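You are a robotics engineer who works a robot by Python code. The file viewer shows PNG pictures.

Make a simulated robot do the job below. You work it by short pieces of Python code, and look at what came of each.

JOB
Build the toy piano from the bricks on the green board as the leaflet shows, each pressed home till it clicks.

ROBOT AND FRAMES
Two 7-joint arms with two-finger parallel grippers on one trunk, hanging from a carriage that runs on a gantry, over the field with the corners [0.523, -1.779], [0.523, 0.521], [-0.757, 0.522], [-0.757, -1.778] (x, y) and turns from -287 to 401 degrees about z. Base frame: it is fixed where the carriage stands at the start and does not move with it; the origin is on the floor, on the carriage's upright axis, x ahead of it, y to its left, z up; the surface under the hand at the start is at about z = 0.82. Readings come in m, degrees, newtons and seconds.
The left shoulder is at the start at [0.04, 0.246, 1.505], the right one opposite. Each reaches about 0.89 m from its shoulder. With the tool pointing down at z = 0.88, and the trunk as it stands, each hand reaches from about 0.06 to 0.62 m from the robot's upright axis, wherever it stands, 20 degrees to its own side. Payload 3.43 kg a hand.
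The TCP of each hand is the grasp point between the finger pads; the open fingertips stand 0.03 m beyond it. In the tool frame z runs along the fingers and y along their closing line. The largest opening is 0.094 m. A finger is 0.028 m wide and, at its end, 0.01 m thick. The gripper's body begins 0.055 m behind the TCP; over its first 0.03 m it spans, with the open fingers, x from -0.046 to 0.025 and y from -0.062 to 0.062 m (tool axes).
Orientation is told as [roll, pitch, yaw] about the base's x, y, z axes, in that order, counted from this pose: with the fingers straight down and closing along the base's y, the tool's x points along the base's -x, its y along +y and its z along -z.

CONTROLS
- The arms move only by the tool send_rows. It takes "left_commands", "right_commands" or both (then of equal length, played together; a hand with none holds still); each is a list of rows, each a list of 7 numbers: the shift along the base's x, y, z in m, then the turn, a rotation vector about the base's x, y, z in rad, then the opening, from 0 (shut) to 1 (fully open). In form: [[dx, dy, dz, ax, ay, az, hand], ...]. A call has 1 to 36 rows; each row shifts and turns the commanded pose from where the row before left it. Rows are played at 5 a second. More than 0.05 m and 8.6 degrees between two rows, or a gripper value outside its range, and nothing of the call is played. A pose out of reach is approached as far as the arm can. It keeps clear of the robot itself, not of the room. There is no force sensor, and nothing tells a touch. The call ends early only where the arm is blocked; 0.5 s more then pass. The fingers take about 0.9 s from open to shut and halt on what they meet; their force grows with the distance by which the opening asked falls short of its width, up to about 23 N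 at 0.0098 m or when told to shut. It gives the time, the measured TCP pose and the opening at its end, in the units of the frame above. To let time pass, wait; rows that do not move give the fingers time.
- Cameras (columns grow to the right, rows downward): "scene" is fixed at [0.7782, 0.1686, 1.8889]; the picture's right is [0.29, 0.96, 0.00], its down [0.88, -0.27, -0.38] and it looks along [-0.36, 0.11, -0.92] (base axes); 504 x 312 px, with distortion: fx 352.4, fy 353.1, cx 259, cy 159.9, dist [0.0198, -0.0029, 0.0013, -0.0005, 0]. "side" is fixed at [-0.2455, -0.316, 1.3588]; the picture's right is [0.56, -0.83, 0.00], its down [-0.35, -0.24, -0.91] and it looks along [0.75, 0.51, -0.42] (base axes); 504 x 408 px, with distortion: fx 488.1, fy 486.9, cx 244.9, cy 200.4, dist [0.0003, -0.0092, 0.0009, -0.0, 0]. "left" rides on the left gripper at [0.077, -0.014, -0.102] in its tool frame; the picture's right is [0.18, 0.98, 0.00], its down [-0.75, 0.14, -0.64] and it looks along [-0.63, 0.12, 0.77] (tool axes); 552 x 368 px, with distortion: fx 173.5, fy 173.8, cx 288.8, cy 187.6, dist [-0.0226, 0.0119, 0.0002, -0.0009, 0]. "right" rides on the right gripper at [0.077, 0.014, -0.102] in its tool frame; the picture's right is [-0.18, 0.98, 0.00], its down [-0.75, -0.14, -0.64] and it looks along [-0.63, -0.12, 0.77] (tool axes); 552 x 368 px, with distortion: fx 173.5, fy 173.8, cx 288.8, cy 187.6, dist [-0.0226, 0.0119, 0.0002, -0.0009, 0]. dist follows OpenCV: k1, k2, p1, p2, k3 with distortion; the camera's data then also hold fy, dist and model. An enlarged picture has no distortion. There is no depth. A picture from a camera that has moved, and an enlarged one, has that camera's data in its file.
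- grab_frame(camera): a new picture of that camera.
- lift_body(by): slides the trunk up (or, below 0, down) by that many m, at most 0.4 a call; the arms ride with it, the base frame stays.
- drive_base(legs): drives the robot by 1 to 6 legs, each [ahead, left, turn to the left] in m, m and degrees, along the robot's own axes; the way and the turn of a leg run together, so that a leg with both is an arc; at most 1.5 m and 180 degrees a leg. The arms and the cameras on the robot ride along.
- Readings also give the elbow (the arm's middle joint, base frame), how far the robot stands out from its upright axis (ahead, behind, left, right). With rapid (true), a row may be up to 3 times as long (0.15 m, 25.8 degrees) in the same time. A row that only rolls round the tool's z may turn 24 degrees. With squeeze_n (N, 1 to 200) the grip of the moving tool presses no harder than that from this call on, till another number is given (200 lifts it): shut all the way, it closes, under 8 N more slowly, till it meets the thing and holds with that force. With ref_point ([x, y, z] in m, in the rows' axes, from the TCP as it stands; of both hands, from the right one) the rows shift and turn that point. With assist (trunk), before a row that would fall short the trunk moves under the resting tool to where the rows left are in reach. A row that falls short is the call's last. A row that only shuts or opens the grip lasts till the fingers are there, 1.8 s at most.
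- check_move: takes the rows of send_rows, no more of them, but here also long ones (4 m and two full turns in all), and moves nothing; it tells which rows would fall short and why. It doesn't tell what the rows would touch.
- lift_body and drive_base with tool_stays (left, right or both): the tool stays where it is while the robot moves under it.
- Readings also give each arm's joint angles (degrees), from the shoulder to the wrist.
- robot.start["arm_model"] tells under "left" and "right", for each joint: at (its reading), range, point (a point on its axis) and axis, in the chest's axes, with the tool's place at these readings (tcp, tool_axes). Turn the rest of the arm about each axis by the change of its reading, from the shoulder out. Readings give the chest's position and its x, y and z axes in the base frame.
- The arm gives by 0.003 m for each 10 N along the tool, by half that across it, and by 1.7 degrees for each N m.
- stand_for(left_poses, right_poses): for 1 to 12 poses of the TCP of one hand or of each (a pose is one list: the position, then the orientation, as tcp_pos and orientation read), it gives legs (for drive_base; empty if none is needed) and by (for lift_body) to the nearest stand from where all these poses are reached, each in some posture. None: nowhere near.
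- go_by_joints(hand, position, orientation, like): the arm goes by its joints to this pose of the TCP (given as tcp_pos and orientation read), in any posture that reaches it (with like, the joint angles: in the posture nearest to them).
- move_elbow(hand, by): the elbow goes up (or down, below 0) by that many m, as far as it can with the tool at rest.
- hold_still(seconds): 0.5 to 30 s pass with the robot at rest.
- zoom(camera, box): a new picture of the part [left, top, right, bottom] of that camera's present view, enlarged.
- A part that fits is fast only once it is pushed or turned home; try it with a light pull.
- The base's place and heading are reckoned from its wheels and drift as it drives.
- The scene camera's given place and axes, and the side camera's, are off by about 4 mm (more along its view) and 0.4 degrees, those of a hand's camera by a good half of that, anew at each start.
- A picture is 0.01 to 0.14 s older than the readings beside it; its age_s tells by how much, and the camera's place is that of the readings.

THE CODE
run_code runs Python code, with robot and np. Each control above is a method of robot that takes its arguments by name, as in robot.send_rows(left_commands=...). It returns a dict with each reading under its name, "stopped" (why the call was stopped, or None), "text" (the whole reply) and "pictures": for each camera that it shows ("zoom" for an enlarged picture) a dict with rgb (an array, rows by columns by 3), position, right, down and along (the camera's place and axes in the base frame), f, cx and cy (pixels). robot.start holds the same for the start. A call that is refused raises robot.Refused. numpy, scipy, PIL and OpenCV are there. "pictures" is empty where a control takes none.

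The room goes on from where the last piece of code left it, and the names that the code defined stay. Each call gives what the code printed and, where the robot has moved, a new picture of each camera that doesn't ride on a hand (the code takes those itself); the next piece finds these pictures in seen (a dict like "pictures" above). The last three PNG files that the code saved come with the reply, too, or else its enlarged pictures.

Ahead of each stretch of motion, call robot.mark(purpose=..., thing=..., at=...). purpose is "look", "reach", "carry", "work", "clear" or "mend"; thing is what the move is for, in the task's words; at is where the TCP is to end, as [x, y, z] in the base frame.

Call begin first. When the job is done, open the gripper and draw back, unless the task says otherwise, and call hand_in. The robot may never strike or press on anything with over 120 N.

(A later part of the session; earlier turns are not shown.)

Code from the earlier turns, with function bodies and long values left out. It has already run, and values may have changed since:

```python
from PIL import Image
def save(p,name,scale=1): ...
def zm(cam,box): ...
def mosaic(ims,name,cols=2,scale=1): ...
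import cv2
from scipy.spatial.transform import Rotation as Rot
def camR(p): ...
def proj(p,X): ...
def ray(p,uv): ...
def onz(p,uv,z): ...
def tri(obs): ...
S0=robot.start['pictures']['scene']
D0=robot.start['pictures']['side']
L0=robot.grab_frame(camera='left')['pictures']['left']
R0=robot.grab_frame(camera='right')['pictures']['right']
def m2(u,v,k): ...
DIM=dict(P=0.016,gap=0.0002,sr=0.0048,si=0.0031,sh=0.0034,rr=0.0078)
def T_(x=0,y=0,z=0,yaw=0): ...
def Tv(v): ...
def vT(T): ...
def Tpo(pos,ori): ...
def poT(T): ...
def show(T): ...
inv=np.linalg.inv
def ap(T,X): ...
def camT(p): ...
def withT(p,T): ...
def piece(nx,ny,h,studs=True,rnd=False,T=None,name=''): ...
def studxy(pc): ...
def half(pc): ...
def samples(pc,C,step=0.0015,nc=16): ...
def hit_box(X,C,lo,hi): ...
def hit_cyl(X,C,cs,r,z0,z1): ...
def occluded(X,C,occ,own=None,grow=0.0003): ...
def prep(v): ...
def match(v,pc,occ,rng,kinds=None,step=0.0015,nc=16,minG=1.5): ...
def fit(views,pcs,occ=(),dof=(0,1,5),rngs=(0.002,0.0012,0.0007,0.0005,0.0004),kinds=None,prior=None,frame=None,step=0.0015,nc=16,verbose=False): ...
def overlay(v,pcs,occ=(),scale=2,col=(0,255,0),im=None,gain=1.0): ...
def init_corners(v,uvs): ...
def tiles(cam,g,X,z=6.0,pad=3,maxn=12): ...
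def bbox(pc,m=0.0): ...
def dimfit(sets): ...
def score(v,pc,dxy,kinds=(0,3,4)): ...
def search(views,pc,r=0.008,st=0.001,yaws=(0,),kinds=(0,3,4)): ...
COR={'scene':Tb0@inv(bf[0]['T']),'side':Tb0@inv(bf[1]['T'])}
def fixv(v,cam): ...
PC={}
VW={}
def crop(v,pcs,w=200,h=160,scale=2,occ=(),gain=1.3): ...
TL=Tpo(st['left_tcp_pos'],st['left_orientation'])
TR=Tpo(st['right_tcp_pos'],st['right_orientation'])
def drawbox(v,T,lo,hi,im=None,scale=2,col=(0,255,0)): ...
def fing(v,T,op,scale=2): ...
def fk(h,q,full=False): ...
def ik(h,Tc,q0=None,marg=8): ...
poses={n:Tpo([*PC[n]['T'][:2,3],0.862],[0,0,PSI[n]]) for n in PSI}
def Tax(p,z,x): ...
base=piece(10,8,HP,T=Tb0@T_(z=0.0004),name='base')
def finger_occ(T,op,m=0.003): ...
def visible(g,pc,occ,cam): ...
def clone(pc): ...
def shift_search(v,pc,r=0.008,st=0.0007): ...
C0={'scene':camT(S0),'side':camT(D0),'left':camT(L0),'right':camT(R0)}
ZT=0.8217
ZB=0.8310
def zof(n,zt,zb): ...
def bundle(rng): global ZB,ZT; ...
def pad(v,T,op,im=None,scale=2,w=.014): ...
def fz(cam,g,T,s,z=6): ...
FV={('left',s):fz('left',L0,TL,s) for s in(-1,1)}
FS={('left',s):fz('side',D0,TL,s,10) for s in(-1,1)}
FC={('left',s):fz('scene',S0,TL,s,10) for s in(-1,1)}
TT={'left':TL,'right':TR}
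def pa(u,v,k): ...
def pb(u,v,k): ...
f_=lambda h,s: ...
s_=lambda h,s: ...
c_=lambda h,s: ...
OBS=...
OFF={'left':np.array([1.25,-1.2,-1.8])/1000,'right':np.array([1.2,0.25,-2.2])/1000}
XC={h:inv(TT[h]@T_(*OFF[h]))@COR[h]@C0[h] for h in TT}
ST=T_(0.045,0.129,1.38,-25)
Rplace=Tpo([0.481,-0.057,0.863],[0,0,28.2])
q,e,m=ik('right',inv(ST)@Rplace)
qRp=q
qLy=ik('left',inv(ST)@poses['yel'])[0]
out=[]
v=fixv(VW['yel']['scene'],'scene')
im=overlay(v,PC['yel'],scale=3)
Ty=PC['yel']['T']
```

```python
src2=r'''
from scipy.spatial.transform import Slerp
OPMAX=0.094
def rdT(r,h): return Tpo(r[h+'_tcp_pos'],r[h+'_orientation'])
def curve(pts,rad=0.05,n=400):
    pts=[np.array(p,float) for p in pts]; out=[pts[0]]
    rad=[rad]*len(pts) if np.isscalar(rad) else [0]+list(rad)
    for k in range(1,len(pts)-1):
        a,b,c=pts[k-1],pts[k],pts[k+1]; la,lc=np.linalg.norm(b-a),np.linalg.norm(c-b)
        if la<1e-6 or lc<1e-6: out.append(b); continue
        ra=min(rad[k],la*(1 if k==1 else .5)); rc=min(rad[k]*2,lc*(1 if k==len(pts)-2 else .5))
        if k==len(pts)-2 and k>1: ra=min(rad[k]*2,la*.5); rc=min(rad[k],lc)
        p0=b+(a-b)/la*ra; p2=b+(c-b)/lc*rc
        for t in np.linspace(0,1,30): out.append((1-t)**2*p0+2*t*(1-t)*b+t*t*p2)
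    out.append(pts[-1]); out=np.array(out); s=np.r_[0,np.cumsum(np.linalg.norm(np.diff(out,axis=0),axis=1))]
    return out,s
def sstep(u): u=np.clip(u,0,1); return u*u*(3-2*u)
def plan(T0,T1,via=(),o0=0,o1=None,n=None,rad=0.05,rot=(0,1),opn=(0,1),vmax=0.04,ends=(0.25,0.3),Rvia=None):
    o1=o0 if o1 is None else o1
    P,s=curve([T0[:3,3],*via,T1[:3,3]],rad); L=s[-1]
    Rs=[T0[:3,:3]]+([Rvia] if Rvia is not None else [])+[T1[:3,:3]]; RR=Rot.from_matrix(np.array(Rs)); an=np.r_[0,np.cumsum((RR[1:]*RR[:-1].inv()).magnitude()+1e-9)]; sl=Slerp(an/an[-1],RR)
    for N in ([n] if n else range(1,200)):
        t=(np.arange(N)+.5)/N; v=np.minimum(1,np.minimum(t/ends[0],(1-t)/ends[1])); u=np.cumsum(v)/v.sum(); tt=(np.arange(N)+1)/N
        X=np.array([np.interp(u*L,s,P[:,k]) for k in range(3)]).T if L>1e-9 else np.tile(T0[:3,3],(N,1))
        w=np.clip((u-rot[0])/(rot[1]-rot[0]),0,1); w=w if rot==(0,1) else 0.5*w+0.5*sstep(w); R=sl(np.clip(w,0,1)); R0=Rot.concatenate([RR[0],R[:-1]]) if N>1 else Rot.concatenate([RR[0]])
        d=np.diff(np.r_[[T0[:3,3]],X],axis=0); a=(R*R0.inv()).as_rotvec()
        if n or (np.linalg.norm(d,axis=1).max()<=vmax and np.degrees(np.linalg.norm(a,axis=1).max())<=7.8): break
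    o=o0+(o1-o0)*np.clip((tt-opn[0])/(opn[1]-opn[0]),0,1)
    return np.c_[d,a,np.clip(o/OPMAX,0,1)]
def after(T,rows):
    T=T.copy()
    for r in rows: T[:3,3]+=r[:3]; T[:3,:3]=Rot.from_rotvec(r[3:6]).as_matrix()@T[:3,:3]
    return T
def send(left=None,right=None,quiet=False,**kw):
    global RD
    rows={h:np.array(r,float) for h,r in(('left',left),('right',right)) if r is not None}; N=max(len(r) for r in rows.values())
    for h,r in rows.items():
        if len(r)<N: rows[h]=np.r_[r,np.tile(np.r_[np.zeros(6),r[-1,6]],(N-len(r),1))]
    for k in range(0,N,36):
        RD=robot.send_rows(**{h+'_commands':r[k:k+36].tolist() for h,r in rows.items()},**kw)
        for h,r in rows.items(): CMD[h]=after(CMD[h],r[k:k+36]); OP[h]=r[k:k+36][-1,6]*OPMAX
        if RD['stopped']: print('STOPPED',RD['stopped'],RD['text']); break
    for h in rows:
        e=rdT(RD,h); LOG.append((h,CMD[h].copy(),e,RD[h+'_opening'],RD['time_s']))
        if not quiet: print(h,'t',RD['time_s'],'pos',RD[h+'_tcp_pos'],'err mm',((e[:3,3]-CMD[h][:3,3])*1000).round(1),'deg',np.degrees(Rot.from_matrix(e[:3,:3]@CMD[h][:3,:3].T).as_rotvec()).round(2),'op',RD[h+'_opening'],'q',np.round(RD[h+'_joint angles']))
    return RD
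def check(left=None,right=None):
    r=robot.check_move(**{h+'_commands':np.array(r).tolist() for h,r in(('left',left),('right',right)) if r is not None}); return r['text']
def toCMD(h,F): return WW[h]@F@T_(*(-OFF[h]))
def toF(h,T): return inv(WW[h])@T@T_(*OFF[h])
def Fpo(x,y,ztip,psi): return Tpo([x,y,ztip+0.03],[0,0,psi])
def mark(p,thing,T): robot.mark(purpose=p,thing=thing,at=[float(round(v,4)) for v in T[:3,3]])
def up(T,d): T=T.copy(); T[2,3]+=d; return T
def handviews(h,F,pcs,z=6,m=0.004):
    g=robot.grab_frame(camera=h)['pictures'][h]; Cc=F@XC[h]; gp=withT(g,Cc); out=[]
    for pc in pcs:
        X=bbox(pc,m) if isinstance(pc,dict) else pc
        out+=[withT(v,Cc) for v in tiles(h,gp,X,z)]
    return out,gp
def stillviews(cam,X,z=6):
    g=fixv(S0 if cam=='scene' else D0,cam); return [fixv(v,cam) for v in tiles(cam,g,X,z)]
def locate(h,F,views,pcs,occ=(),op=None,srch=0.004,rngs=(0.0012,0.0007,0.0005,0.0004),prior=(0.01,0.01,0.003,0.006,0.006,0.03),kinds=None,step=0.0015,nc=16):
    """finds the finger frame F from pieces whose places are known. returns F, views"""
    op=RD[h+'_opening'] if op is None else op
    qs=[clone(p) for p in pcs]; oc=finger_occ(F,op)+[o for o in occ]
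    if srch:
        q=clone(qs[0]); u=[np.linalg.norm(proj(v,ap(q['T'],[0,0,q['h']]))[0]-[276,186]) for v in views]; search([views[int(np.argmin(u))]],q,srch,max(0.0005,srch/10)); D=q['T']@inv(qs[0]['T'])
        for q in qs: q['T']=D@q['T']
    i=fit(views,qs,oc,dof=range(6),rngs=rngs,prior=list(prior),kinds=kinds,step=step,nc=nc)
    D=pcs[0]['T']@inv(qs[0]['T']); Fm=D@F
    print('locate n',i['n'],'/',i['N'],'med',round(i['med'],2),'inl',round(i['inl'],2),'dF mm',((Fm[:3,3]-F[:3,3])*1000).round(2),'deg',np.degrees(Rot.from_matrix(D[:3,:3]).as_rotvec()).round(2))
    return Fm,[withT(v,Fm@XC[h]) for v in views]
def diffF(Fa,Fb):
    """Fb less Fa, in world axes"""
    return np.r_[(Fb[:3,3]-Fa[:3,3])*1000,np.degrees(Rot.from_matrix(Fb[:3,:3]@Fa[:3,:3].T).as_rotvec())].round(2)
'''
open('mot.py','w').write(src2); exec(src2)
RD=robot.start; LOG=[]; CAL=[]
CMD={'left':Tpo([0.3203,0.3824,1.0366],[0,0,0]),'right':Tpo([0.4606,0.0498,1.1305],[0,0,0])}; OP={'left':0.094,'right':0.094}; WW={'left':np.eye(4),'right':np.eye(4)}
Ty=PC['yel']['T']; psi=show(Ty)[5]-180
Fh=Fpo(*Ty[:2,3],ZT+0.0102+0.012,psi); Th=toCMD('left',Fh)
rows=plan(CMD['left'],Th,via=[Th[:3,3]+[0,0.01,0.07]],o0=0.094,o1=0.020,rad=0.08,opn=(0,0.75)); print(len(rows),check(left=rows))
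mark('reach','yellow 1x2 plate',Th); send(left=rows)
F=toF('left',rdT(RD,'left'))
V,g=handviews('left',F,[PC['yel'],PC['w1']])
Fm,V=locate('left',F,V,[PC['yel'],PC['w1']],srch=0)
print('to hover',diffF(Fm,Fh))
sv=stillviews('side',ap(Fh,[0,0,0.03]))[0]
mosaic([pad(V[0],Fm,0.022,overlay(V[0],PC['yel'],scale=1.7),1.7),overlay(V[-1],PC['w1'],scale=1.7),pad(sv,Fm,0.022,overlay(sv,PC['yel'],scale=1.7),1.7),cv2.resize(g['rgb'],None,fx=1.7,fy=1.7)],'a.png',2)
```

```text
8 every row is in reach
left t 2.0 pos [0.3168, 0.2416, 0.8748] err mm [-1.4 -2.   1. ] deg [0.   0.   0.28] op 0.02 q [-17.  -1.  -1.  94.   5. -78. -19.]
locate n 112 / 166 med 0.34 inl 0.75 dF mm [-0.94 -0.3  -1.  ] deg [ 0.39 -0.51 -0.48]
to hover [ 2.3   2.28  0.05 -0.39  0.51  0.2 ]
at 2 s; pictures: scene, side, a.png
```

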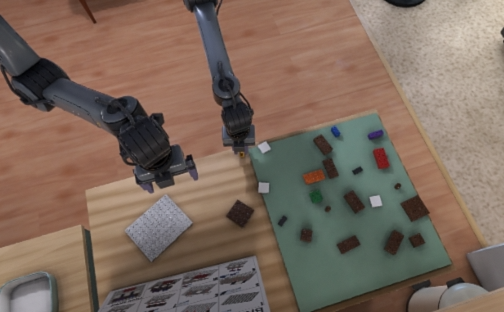

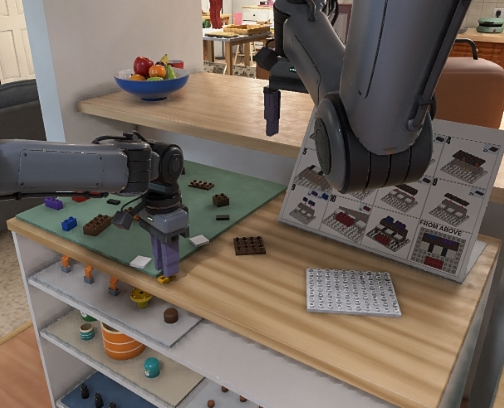

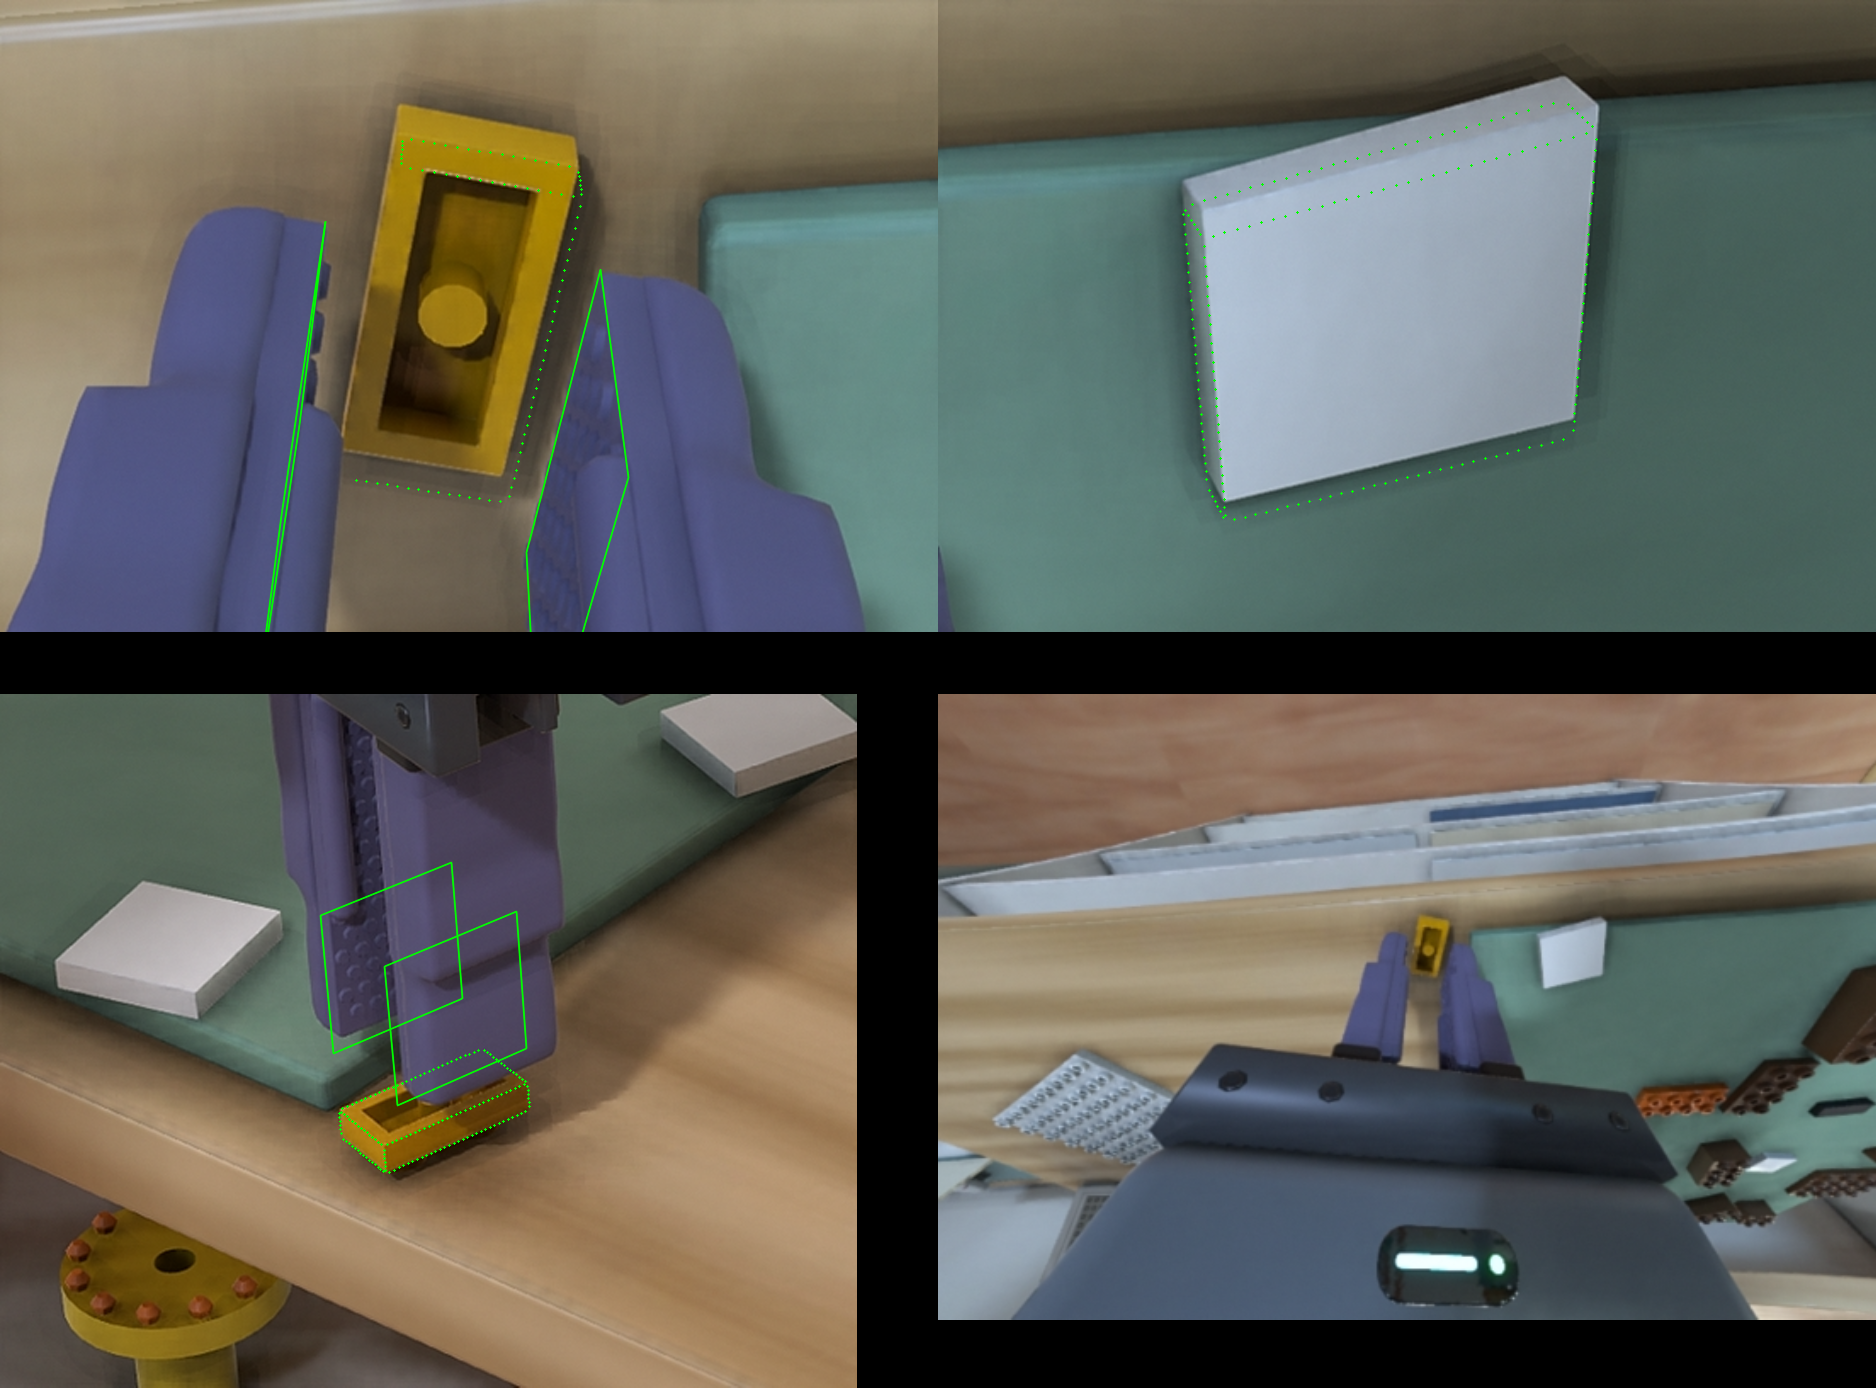

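```python
print(RD['text'])
gg=robot.grab_frame(camera='left'); print(gg.keys()); print(show(inv(rdT(RD,'left'))@camT(gg['pictures']['left'])))
V,g=handviews('left',F,[PC['w1'],PC['yel'],PC['org'],ap(base['T'],[[-0.05,0,0.01]])])
Fm,V=locate('left',F,V,[PC['w1'],PC['yel']],srch=0.005)
Fm,V=locate('left',Fm,V,[PC['w1'],PC['yel'],PC['org'],base],srch=0,rngs=(0.002,0.0012,0.0007,0.0005))
print('to hover',diffF(Fm,Fh),'vs reading',diffF(F,Fm))
mosaic([pad(V[1],Fm,0.022,overlay(V[1],PC['yel'],scale=1.7),1.7),overlay(V[-1],base,scale=1.7),pad(sv,Fm,0.022,overlay(sv,PC['yel'],scale=1.7),1.7),overlay(V[-2],PC['org'],scale=1.7)],'a.png',2)
```

```text
time_s: 2.0
left_tcp_pos: [0.3168, 0.2416, 0.8748]
left_orientation: [0.0, 0.0, -14.9]
left_opening: 0.02
left_joint angles: [-16.7, -0.8, -0.8, 94.5, 5.0, -77.8, -19.4]
left_elbow: [-0.029, 0.2398, 1.1696]
right_tcp_pos: [0.4605, 0.0495, 1.1305]
right_orientation: [0.0, 0.0, 0.0]
right_opening: 0.0937
right_joint angles: [23.6, -10.5, -40.3, 87.5, 19.5, -113.3, 22.9]
right_elbow: [0.1922, -0.1643, 1.2105]
left joints allow a turn about the tool's z of: [310.0, -70.0]
trunk travel left (down, up): [-0.738, 0.043]
robot x, y, heading: [-0.0031, 0.0035, 0.2]
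stands out: [0.511, 0.094, 0.304, 0.313]
chest position: [0.0001, -0.0003, 1.5039]
chest axes: [[1.0, 0.0, -0.0001], [0.0, 1.0, -0.0001], [0.0001, 0.0001, 1.0]]
dict_keys(['stopped', 'text', 'taken', 'pictures'])
[  75.76  -12.4  -101.6   -39.85    0.03   79.5 ]
locate n 169 / 169 med 0.12 inl 0.9 dF mm [ 2.25  0.32 -0.23] deg [ 0.04  0.14 -0.1 ]
locate n 228 / 228 med 0.18 inl 0.89 dF mm [ 0.   -0.05 -0.07] deg [ 0.06 -0.04  0.02]
to hover [-0.89  1.71 -0.64 -0.1  -0.1  -0.2 ] vs reading [ 2.25  0.27 -0.31  0.1   0.1  -0.08]
at 2 s; pictures: a.png
```

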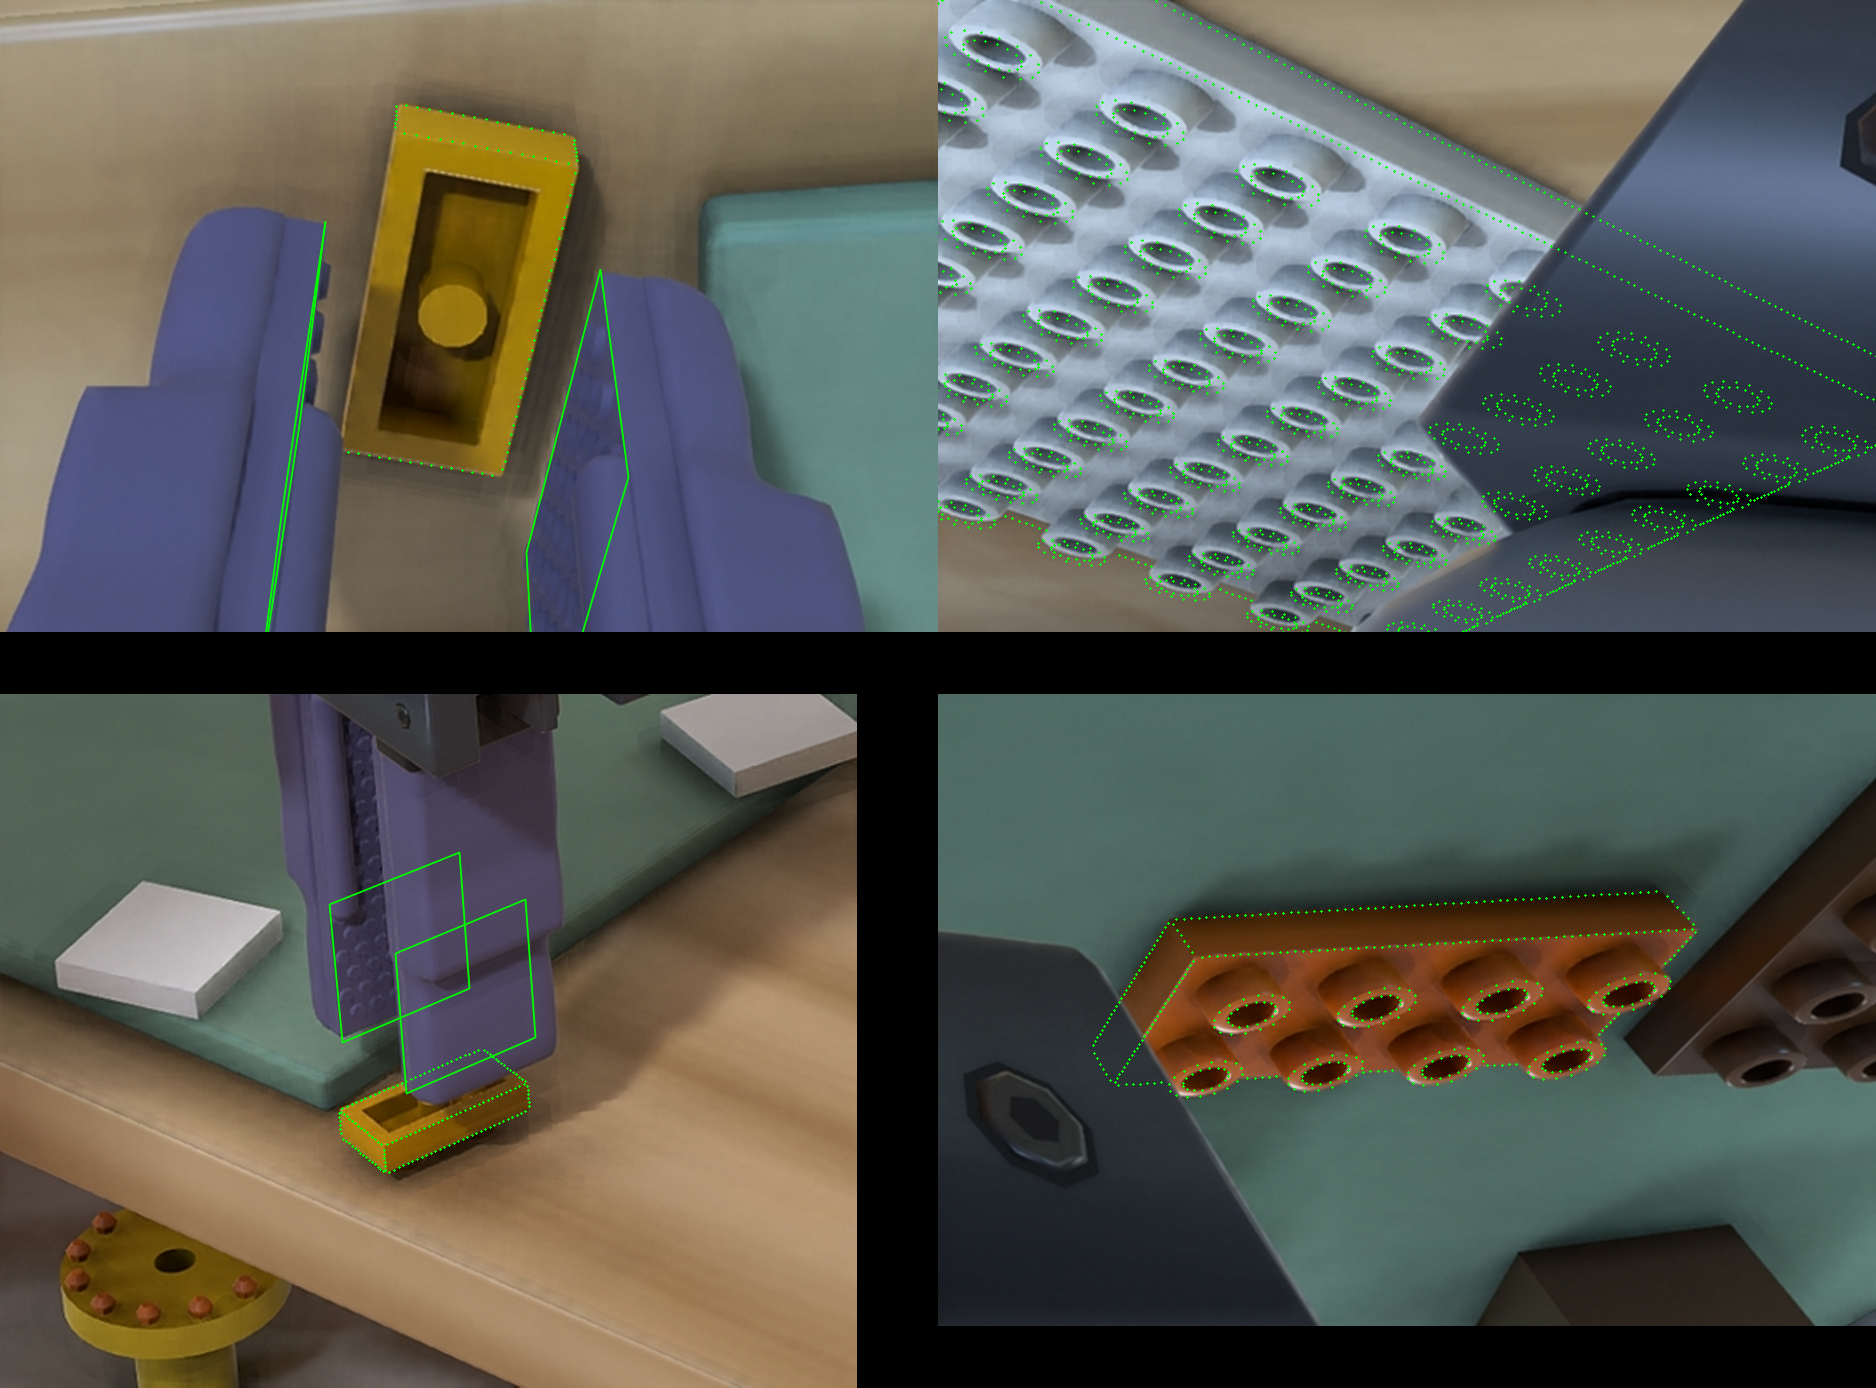

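```python
CAL.append(dict(h='left',cmd=CMD['left'].copy(),rd=rdT(RD,'left'),cam=camT(gg['pictures']['left']),C=Fm@XC['left']))
def grid(v,c,w=60,h=45,s=8,gain=1.4):
    x0,y0=int(c[0]-w/2),int(c[1]-h/2); im=Image.fromarray((255*(v['rgb']/255.)**(1/gain)).astype(np.uint8)).crop((x0,y0,x0+w,y0+h)).resize((w*s,h*s),Image.BICUBIC); im=np.array(im)
    u=((np.array(c)-[x0,y0]+.5)*s-.5); cv2.drawMarker(im,(int(u[0]),int(u[1])),(0,255,0),cv2.MARKER_CROSS,14,1); return im
ims=[]
F0L=TL@T_(*OFF['left'])
for v,F_,op in [(V[1],Fm,0.020),(sv,Fm,0.020)]:
    for sx,sy in((1,-1),(1,1),(-1,1),(-1,-1)): ims.append(grid(v,proj(v,ap(F_,[sx*.0135,sy*(op/2+.001),.03]))[0]))
for sx,sy in((1,-1),(1,1),(-1,1),(-1,-1)): v=f_('left',sy); ims.append(grid(v,proj(v,ap(F0L,[sx*.0135,sy*.048,.03]))[0]))
for sx,sy in((1,-1),(1,1),(-1,1),(-1,-1)): v=s_('left',sy); ims.append(grid(v,proj(v,ap(F0L,[sx*.0135,sy*.048,.03]))[0]))
mosaic(ims,'a.png',4)
```

```text
at 2 s; pictures: a.png
```

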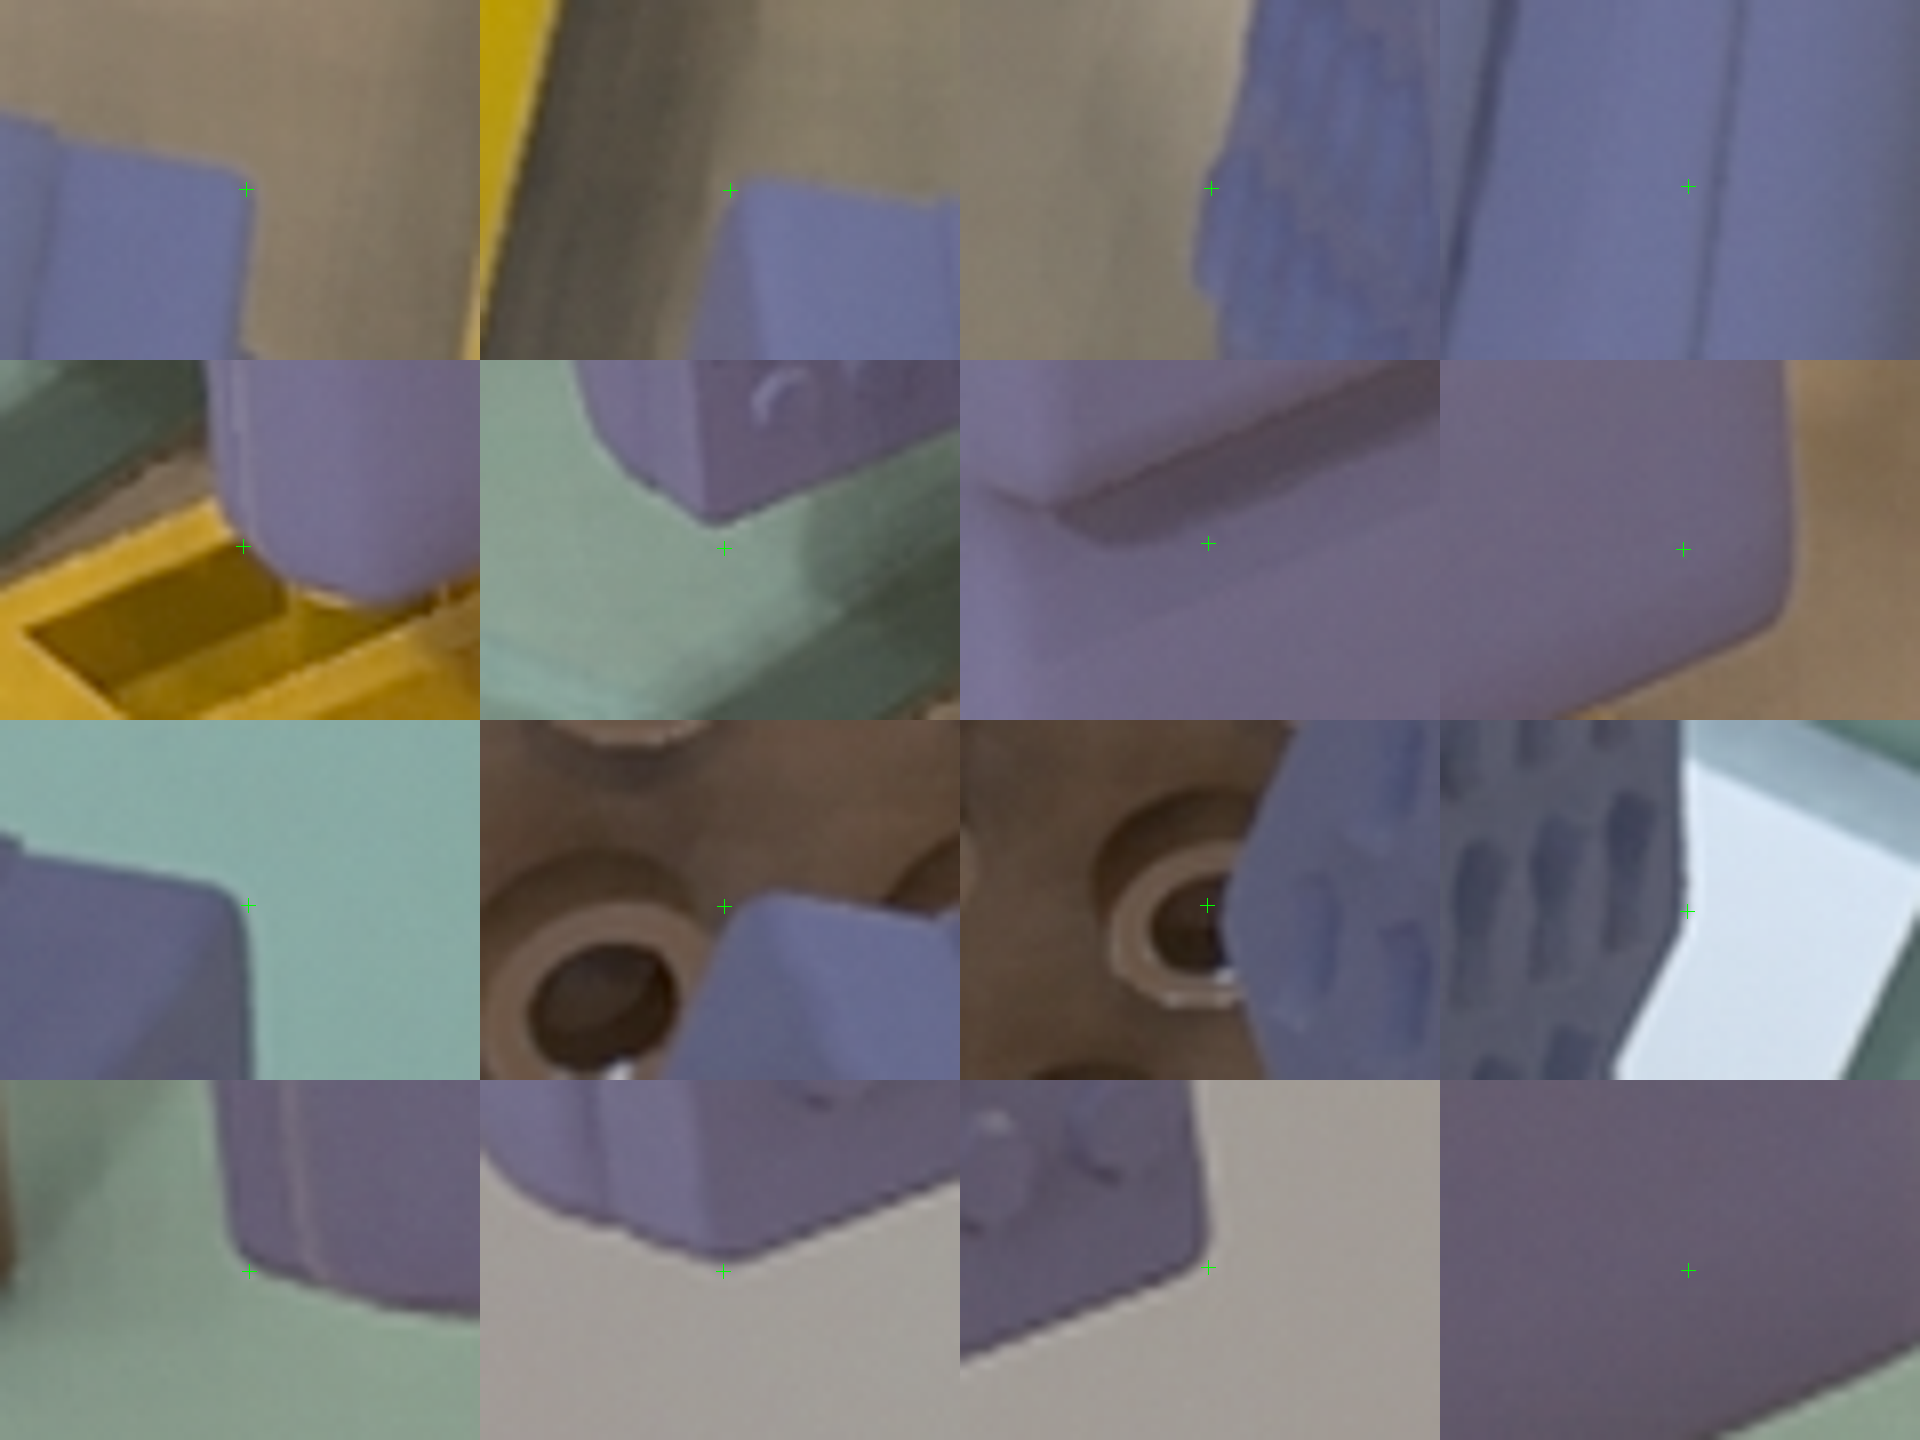

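```python
dF=T_(0.00068,0.00007,-0.0009); XC['left']=inv(dF)@XC['left']; OFF['left']=OFF['left']+dF[:3,3]; Fm=Fm@dF
def rel(h,Fm,Fd): return CMD[h]@T_(*OFF[h])@inv(Fm)@Fd@T_(*(-OFF[h]))
def Fcam(h):
    g=robot.grab_frame(camera=h)['pictures'][h]; return inv(WW[h])@camT(g)@inv(XG[h])
XG={h:inv(TT[h]@T_(*OFF[h]))@C0[h] for h in TT}
Fd=Fpo(*Ty[:2,3],ZT+0.0037,psi)@T_(0,-0.0004,0)
Td=rel('left',Fm,Fd); c0=CMD['left'].copy()
rows=plan(CMD['left'],Td,via=[up(Td,0.011)[:3,3]],o0=0.020,n=4,rad=0.004,rot=(0,0.5))
mark('reach','yellow 1x2 plate',Td); send(left=rows)
Fc=Fcam('left'); print('cam-given vs target',diffF(Fd,Fc))
V,g=handviews('left',Fd,[PC['w1'],PC['yel'],PC['org']])
Fm,V=locate('left',Fd,V,[PC['w1'],PC['yel'],PC['org']],srch=0.003)
print('piece in F',show(inv(Fm)@Ty))
sv=stillviews('side',ap(Fm,[0,0,0.03]))[0]
mosaic([pad(V[1],Fm,0.022,overlay(V[1],PC['yel'],scale=1.7),1.7,.0135),pad(sv,Fm,0.022,overlay(sv,PC['yel'],scale=1.7),1.7,.0135)],'a.png',2)
```

```text
left t 3.0 pos [0.318, 0.2459, 0.8588] err mm [0.1 1.3 5. ] deg [0.44 0.21 0.08] op 0.0197 q [-16.  -1.  -1.  91.   5. -75. -20.]
cam-given vs target [-1.42  1.71  5.72  0.25  0.1  -0.16]
locate n 206 / 344 med 0.27 inl 0.71 dF mm [-1.15  2.69  1.14] deg [-0.17 -0.04 -0.14]
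piece in F [ -1.77  -1.81  30.66 179.85   0.08  -0.14]
at 3 s; pictures: scene, side, a.png
```

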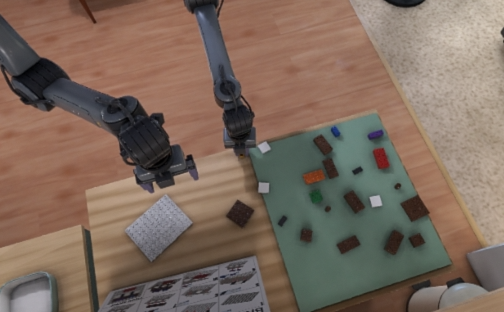

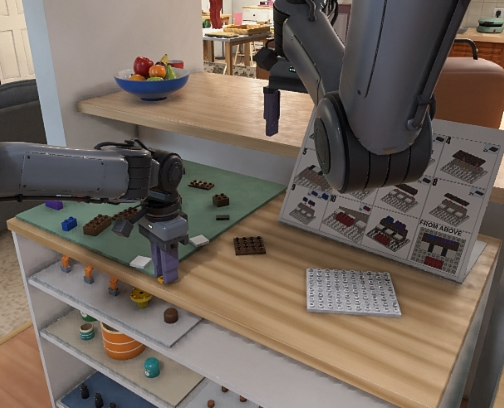

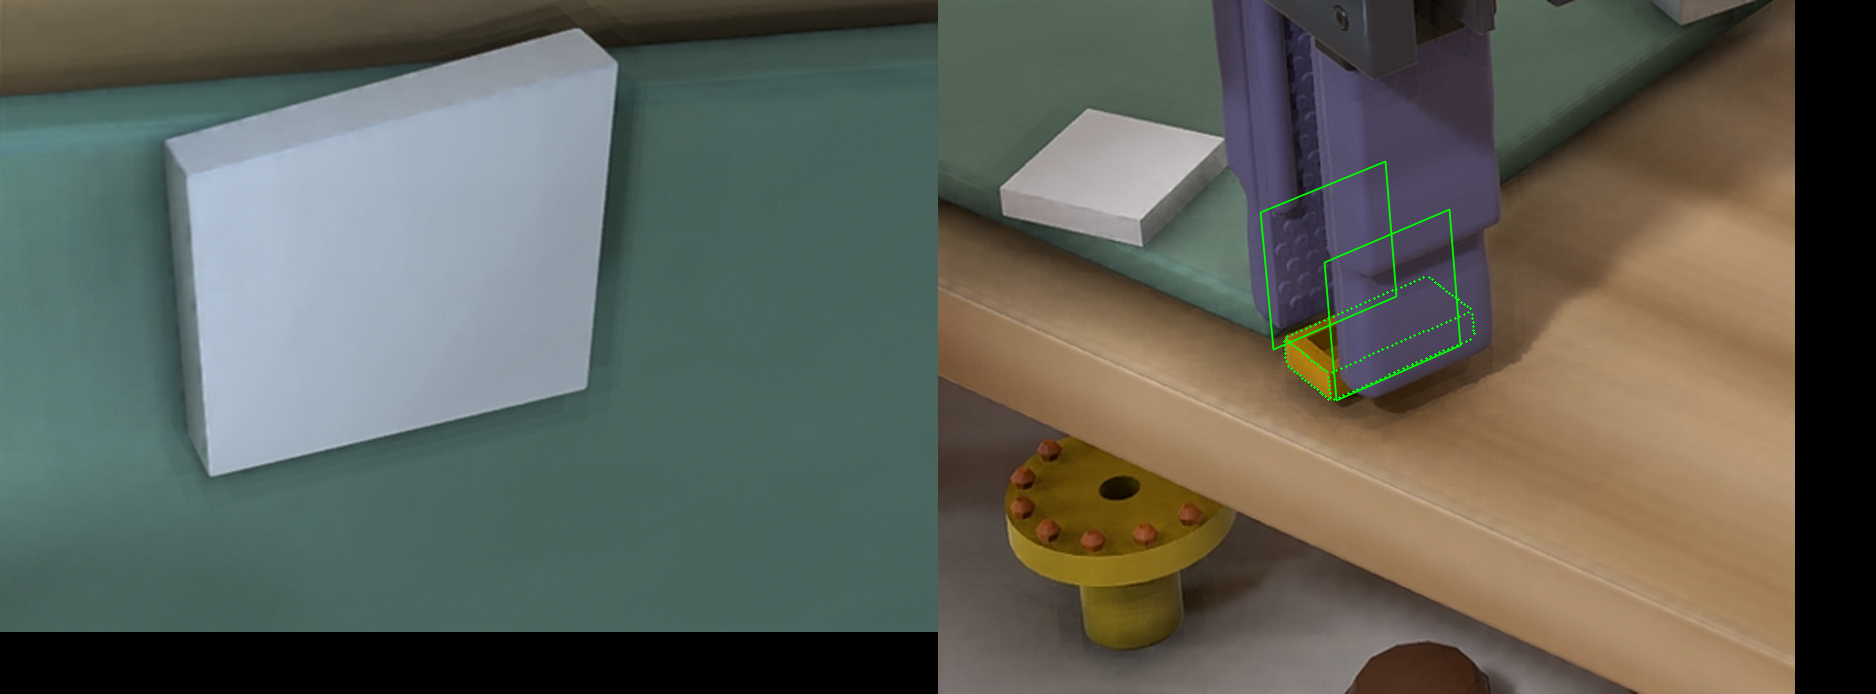

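```python
V=[withT(v,Fc@XC['left']) for v in V]
Fm,V=locate('left',Fc,V,[PC['w1'],PC['yel'],PC['org']],srch=0.003)
print('vs target',diffF(Fd,Fm),'piece in F',show(inv(Fm)@Ty),'tip above table',(ap(Fm,[0,0,.03])[0,2]-ZT)*1000,'board',(ZB-ZT)*1000)
vv,g=handviews('left',Fm,[ap(Fm,[0,0.008,0.03])])
sv=stillviews('side',ap(Fm,[0,0,0.03]),10)[0]
mosaic([pad(vv[0],Fm,0.022,overlay(vv[0],PC['yel'],scale=1.7),1.7,.0135),pad(sv,Fm,0.022,overlay(sv,PC['yel'],scale=1.7),1.7,.0135)],'a.png',2)
# board corner from the first scene picture
v=fixv(VW['yel']['scene'],'scene'); print('board corner in piece frame',ap(inv(Fd),onz(v,[(862+.5)/3-.5,(396+.5)/3-.5],ZB))*1000)
```

```text
locate n 352 / 354 med 0.19 inl 0.92 dF mm [ 1.48 -0.07 -0.69] deg [ 0.07  0.12 -0.03]
vs target [ 0.07  1.64  5.03  0.32  0.21 -0.19] piece in F [  -0.54   -1.35   34.53 -179.75   -0.29   -0.19] tip above table 8.735182790747253 board 9.022050814004757
board corner in piece frame [[10.4948 21.7279 24.6779]]
at 3 s; pictures: a.png
```

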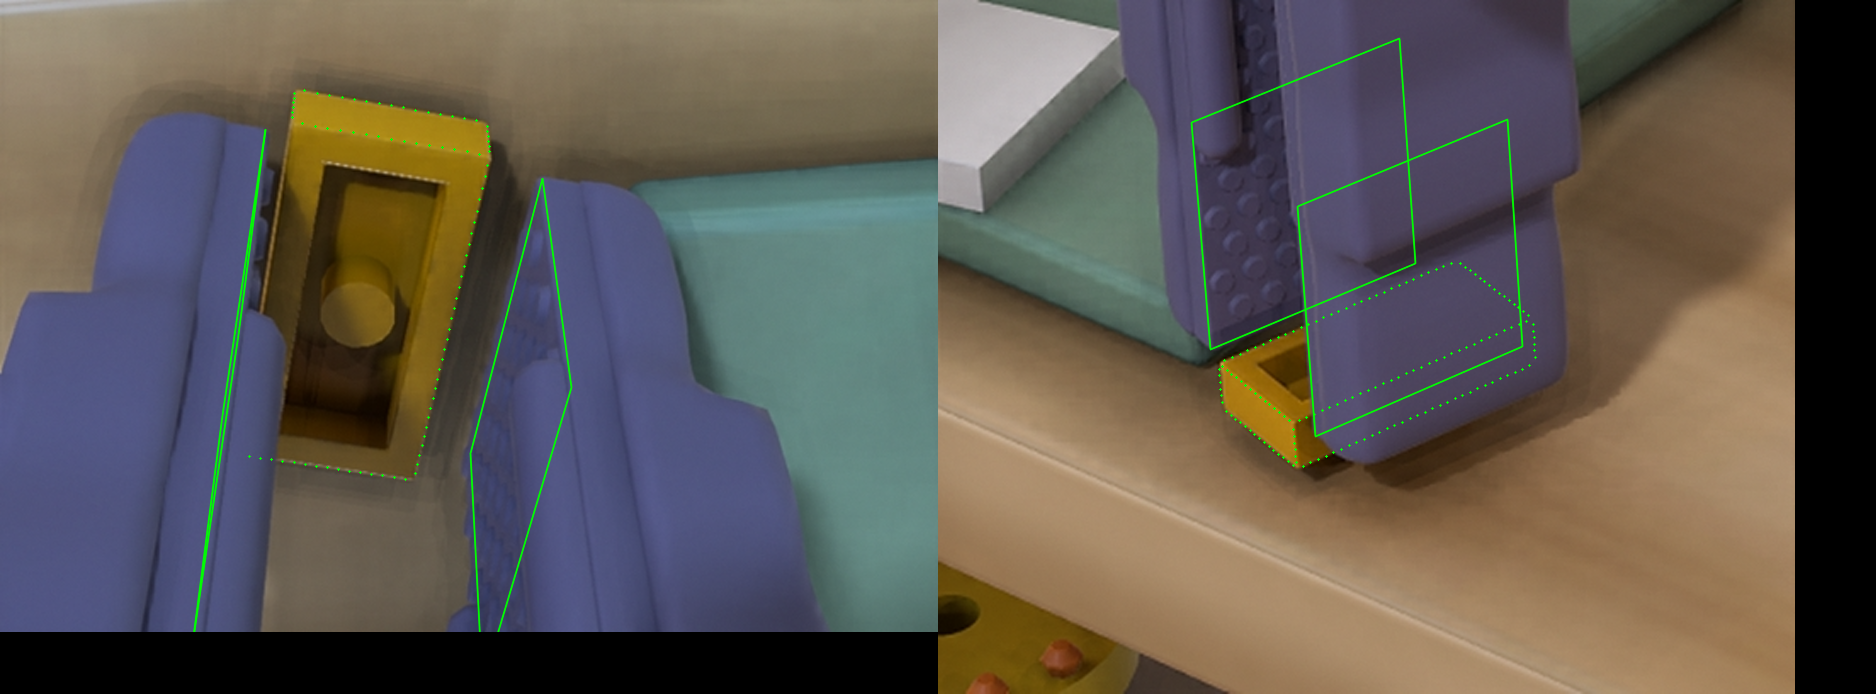

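```python
Td=CMD['left'].copy()
o=0.0166/OPMAX
rows=[[0,0,0.0060,0,0,0,0.020/OPMAX],[0,0,0,0,0,0,o],[0,0,0,0,0,0,o],[0,0,0,0,0,0,o],[0,0,-0.003,0,0,0,o],[0,0,-0.003,0,0,0,o]]
mark('mend','yellow 1x2 plate',Td); send(left=rows)
Fc=Fcam('left'); print('cam-given vs target',diffF(Fd,Fc))
V,g=handviews('left',Fd,[PC['w1'],PC['org']])
Fm,V=locate('left',Fd,V,[PC['w1'],PC['org']],srch=0.003)
vv,g=handviews('left',Fm,[ap(Fm,[0,0.0,0.03])]); sv=stillviews('side',ap(Fm,[0,0,0.03]),10)[0]
q=clone(PC['yel']); fit(vv,q,finger_occ(Fm,RD['left_opening'],0.001),dof=(0,1,5),verbose=True)
print('vs target',diffF(Fd,Fm),'piece in F',show(inv(Fm)@q['T']))
mosaic([pad(vv[0],Fm,RD['left_opening']+.002,overlay(vv[0],q,scale=1.7),1.7,.0135),pad(sv,Fm,RD['left_opening']+.002,overlay(sv,q,scale=1.7),1.7,.0135)],'a.png',2)
```

```text
left t 4.6 pos [0.3174, 0.2453, 0.853] err mm [-0.5  0.7 -0.8] deg [-0.17 -0.14 -0.02] op 0.0166 q [-16.  -2.   1.  90.   4. -74. -20.]
cam-given vs target [-2.29  2.81 -1.3  -0.29 -0.14 -0.06]
locate n 304 / 304 med 0.11 inl 0.94 dF mm [-0.86  2.42 -1.38] deg [-0.17 -0.06 -0.15]
{'n': np.int64(47), 'N': np.int64(47), 'inl': np.float64(0.87), 'med': np.float64(0.2), 'sd': array([0.04, 0.03, 0.19]), 'x': array([-0.02, -0.98, -0.32])}
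vs target [-0.86  2.42 -1.38 -0.17 -0.06 -0.15] piece in F [ -1.43  -0.65  28.13 179.85   0.11   0.18]
at 5 s; pictures: scene, side, a.png
```

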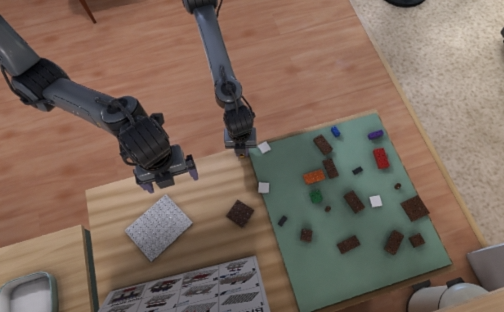

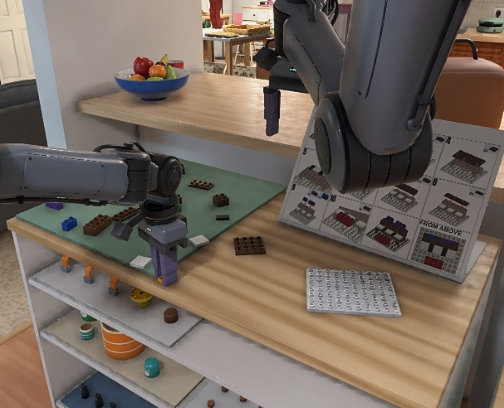

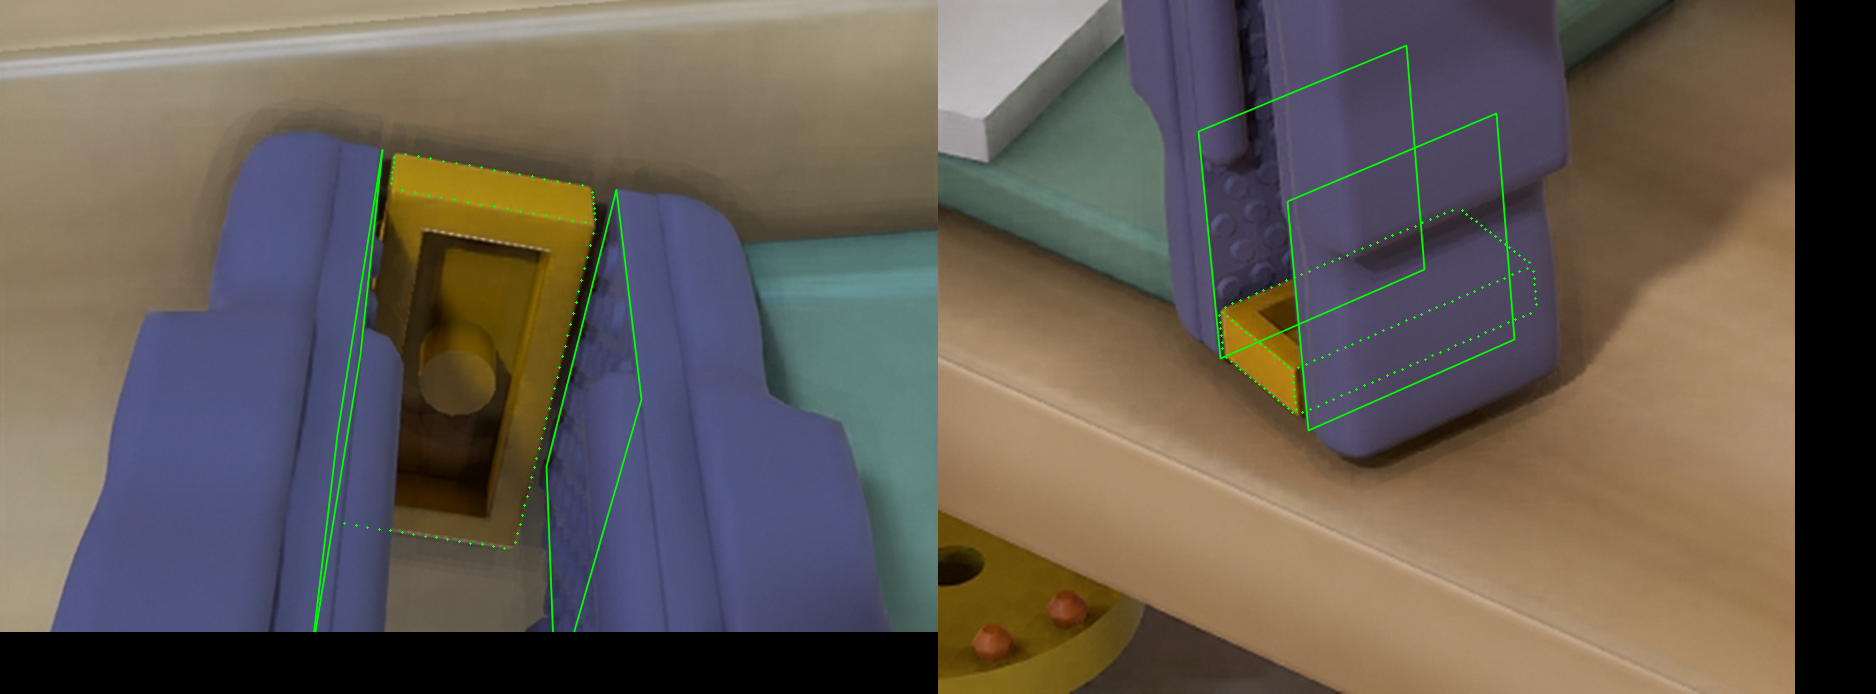

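```python
def logcal(h,Fm): CAL.append(dict(h=h,cmd=CMD[h].copy(),rd=rdT(RD,h),cam=camT(robot.grab_frame(camera=h)['pictures'][h]),C=Fm@XC[h],q=RD[h+'_joint angles']))
logcal('left',Fm); PC['yel']['T']=q['T']; F1=Fm.copy()
Fd=Fm@T_(-0.0014,-0.0008,-0.0005); Td=rel('left',Fm,Fd)
rows=plan(CMD['left'],Td,o0=0.0166,n=1); mark('reach','yellow 1x2 plate',Td); send(left=rows)
V,g=handviews('left',Fd,[PC['w1'],PC['org']])
Fm,V=locate('left',Fd,V,[PC['w1'],PC['org']],srch=0.003); logcal('left',Fm)
print('asked',diffF(F1,Fd),'moved',diffF(F1,Fm))
vv,g=handviews('left',Fm,[ap(Fm,[0,0.0,0.03])])
q=clone(PC['yel']); fit(vv,q,finger_occ(Fm,RD['left_opening'],0.001),dof=(0,1,5),verbose=True)
print('piece in F',show(inv(Fm)@q['T']))
mosaic([pad(vv[0],Fm,RD['left_opening']+.002,overlay(vv[0],q,scale=1.7),1.7,.0135)],'a.png',1)
```

```text
left t 5.0 pos [0.319, 0.2441, 0.8526] err mm [ 0.   0.6 -1.7] deg [-0.17 -0.14 -0.02] op 0.0166 q [-16.  -1.   0.  90.   4. -74. -20.]
locate n 314 / 315 med 0.1 inl 0.95 dF mm [ 0.8  -0.55 -0.4 ] deg [-0.   -0.05  0.02]
asked [ 1.14 -1.14  0.5   0.    0.    0.  ] moved [ 1.94 -1.69  0.11 -0.   -0.05  0.02]
{'n': np.int64(33), 'N': np.int64(33), 'inl': np.float64(0.85), 'med': np.float64(0.2), 'sd': array([0.04, 0.13, 0.49]), 'x': array([-0.06,  0.08,  0.33])}
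piece in F [  0.85   0.37  28.23 179.86   0.16  -0.14]
at 5 s; pictures: scene, side, a.png
```

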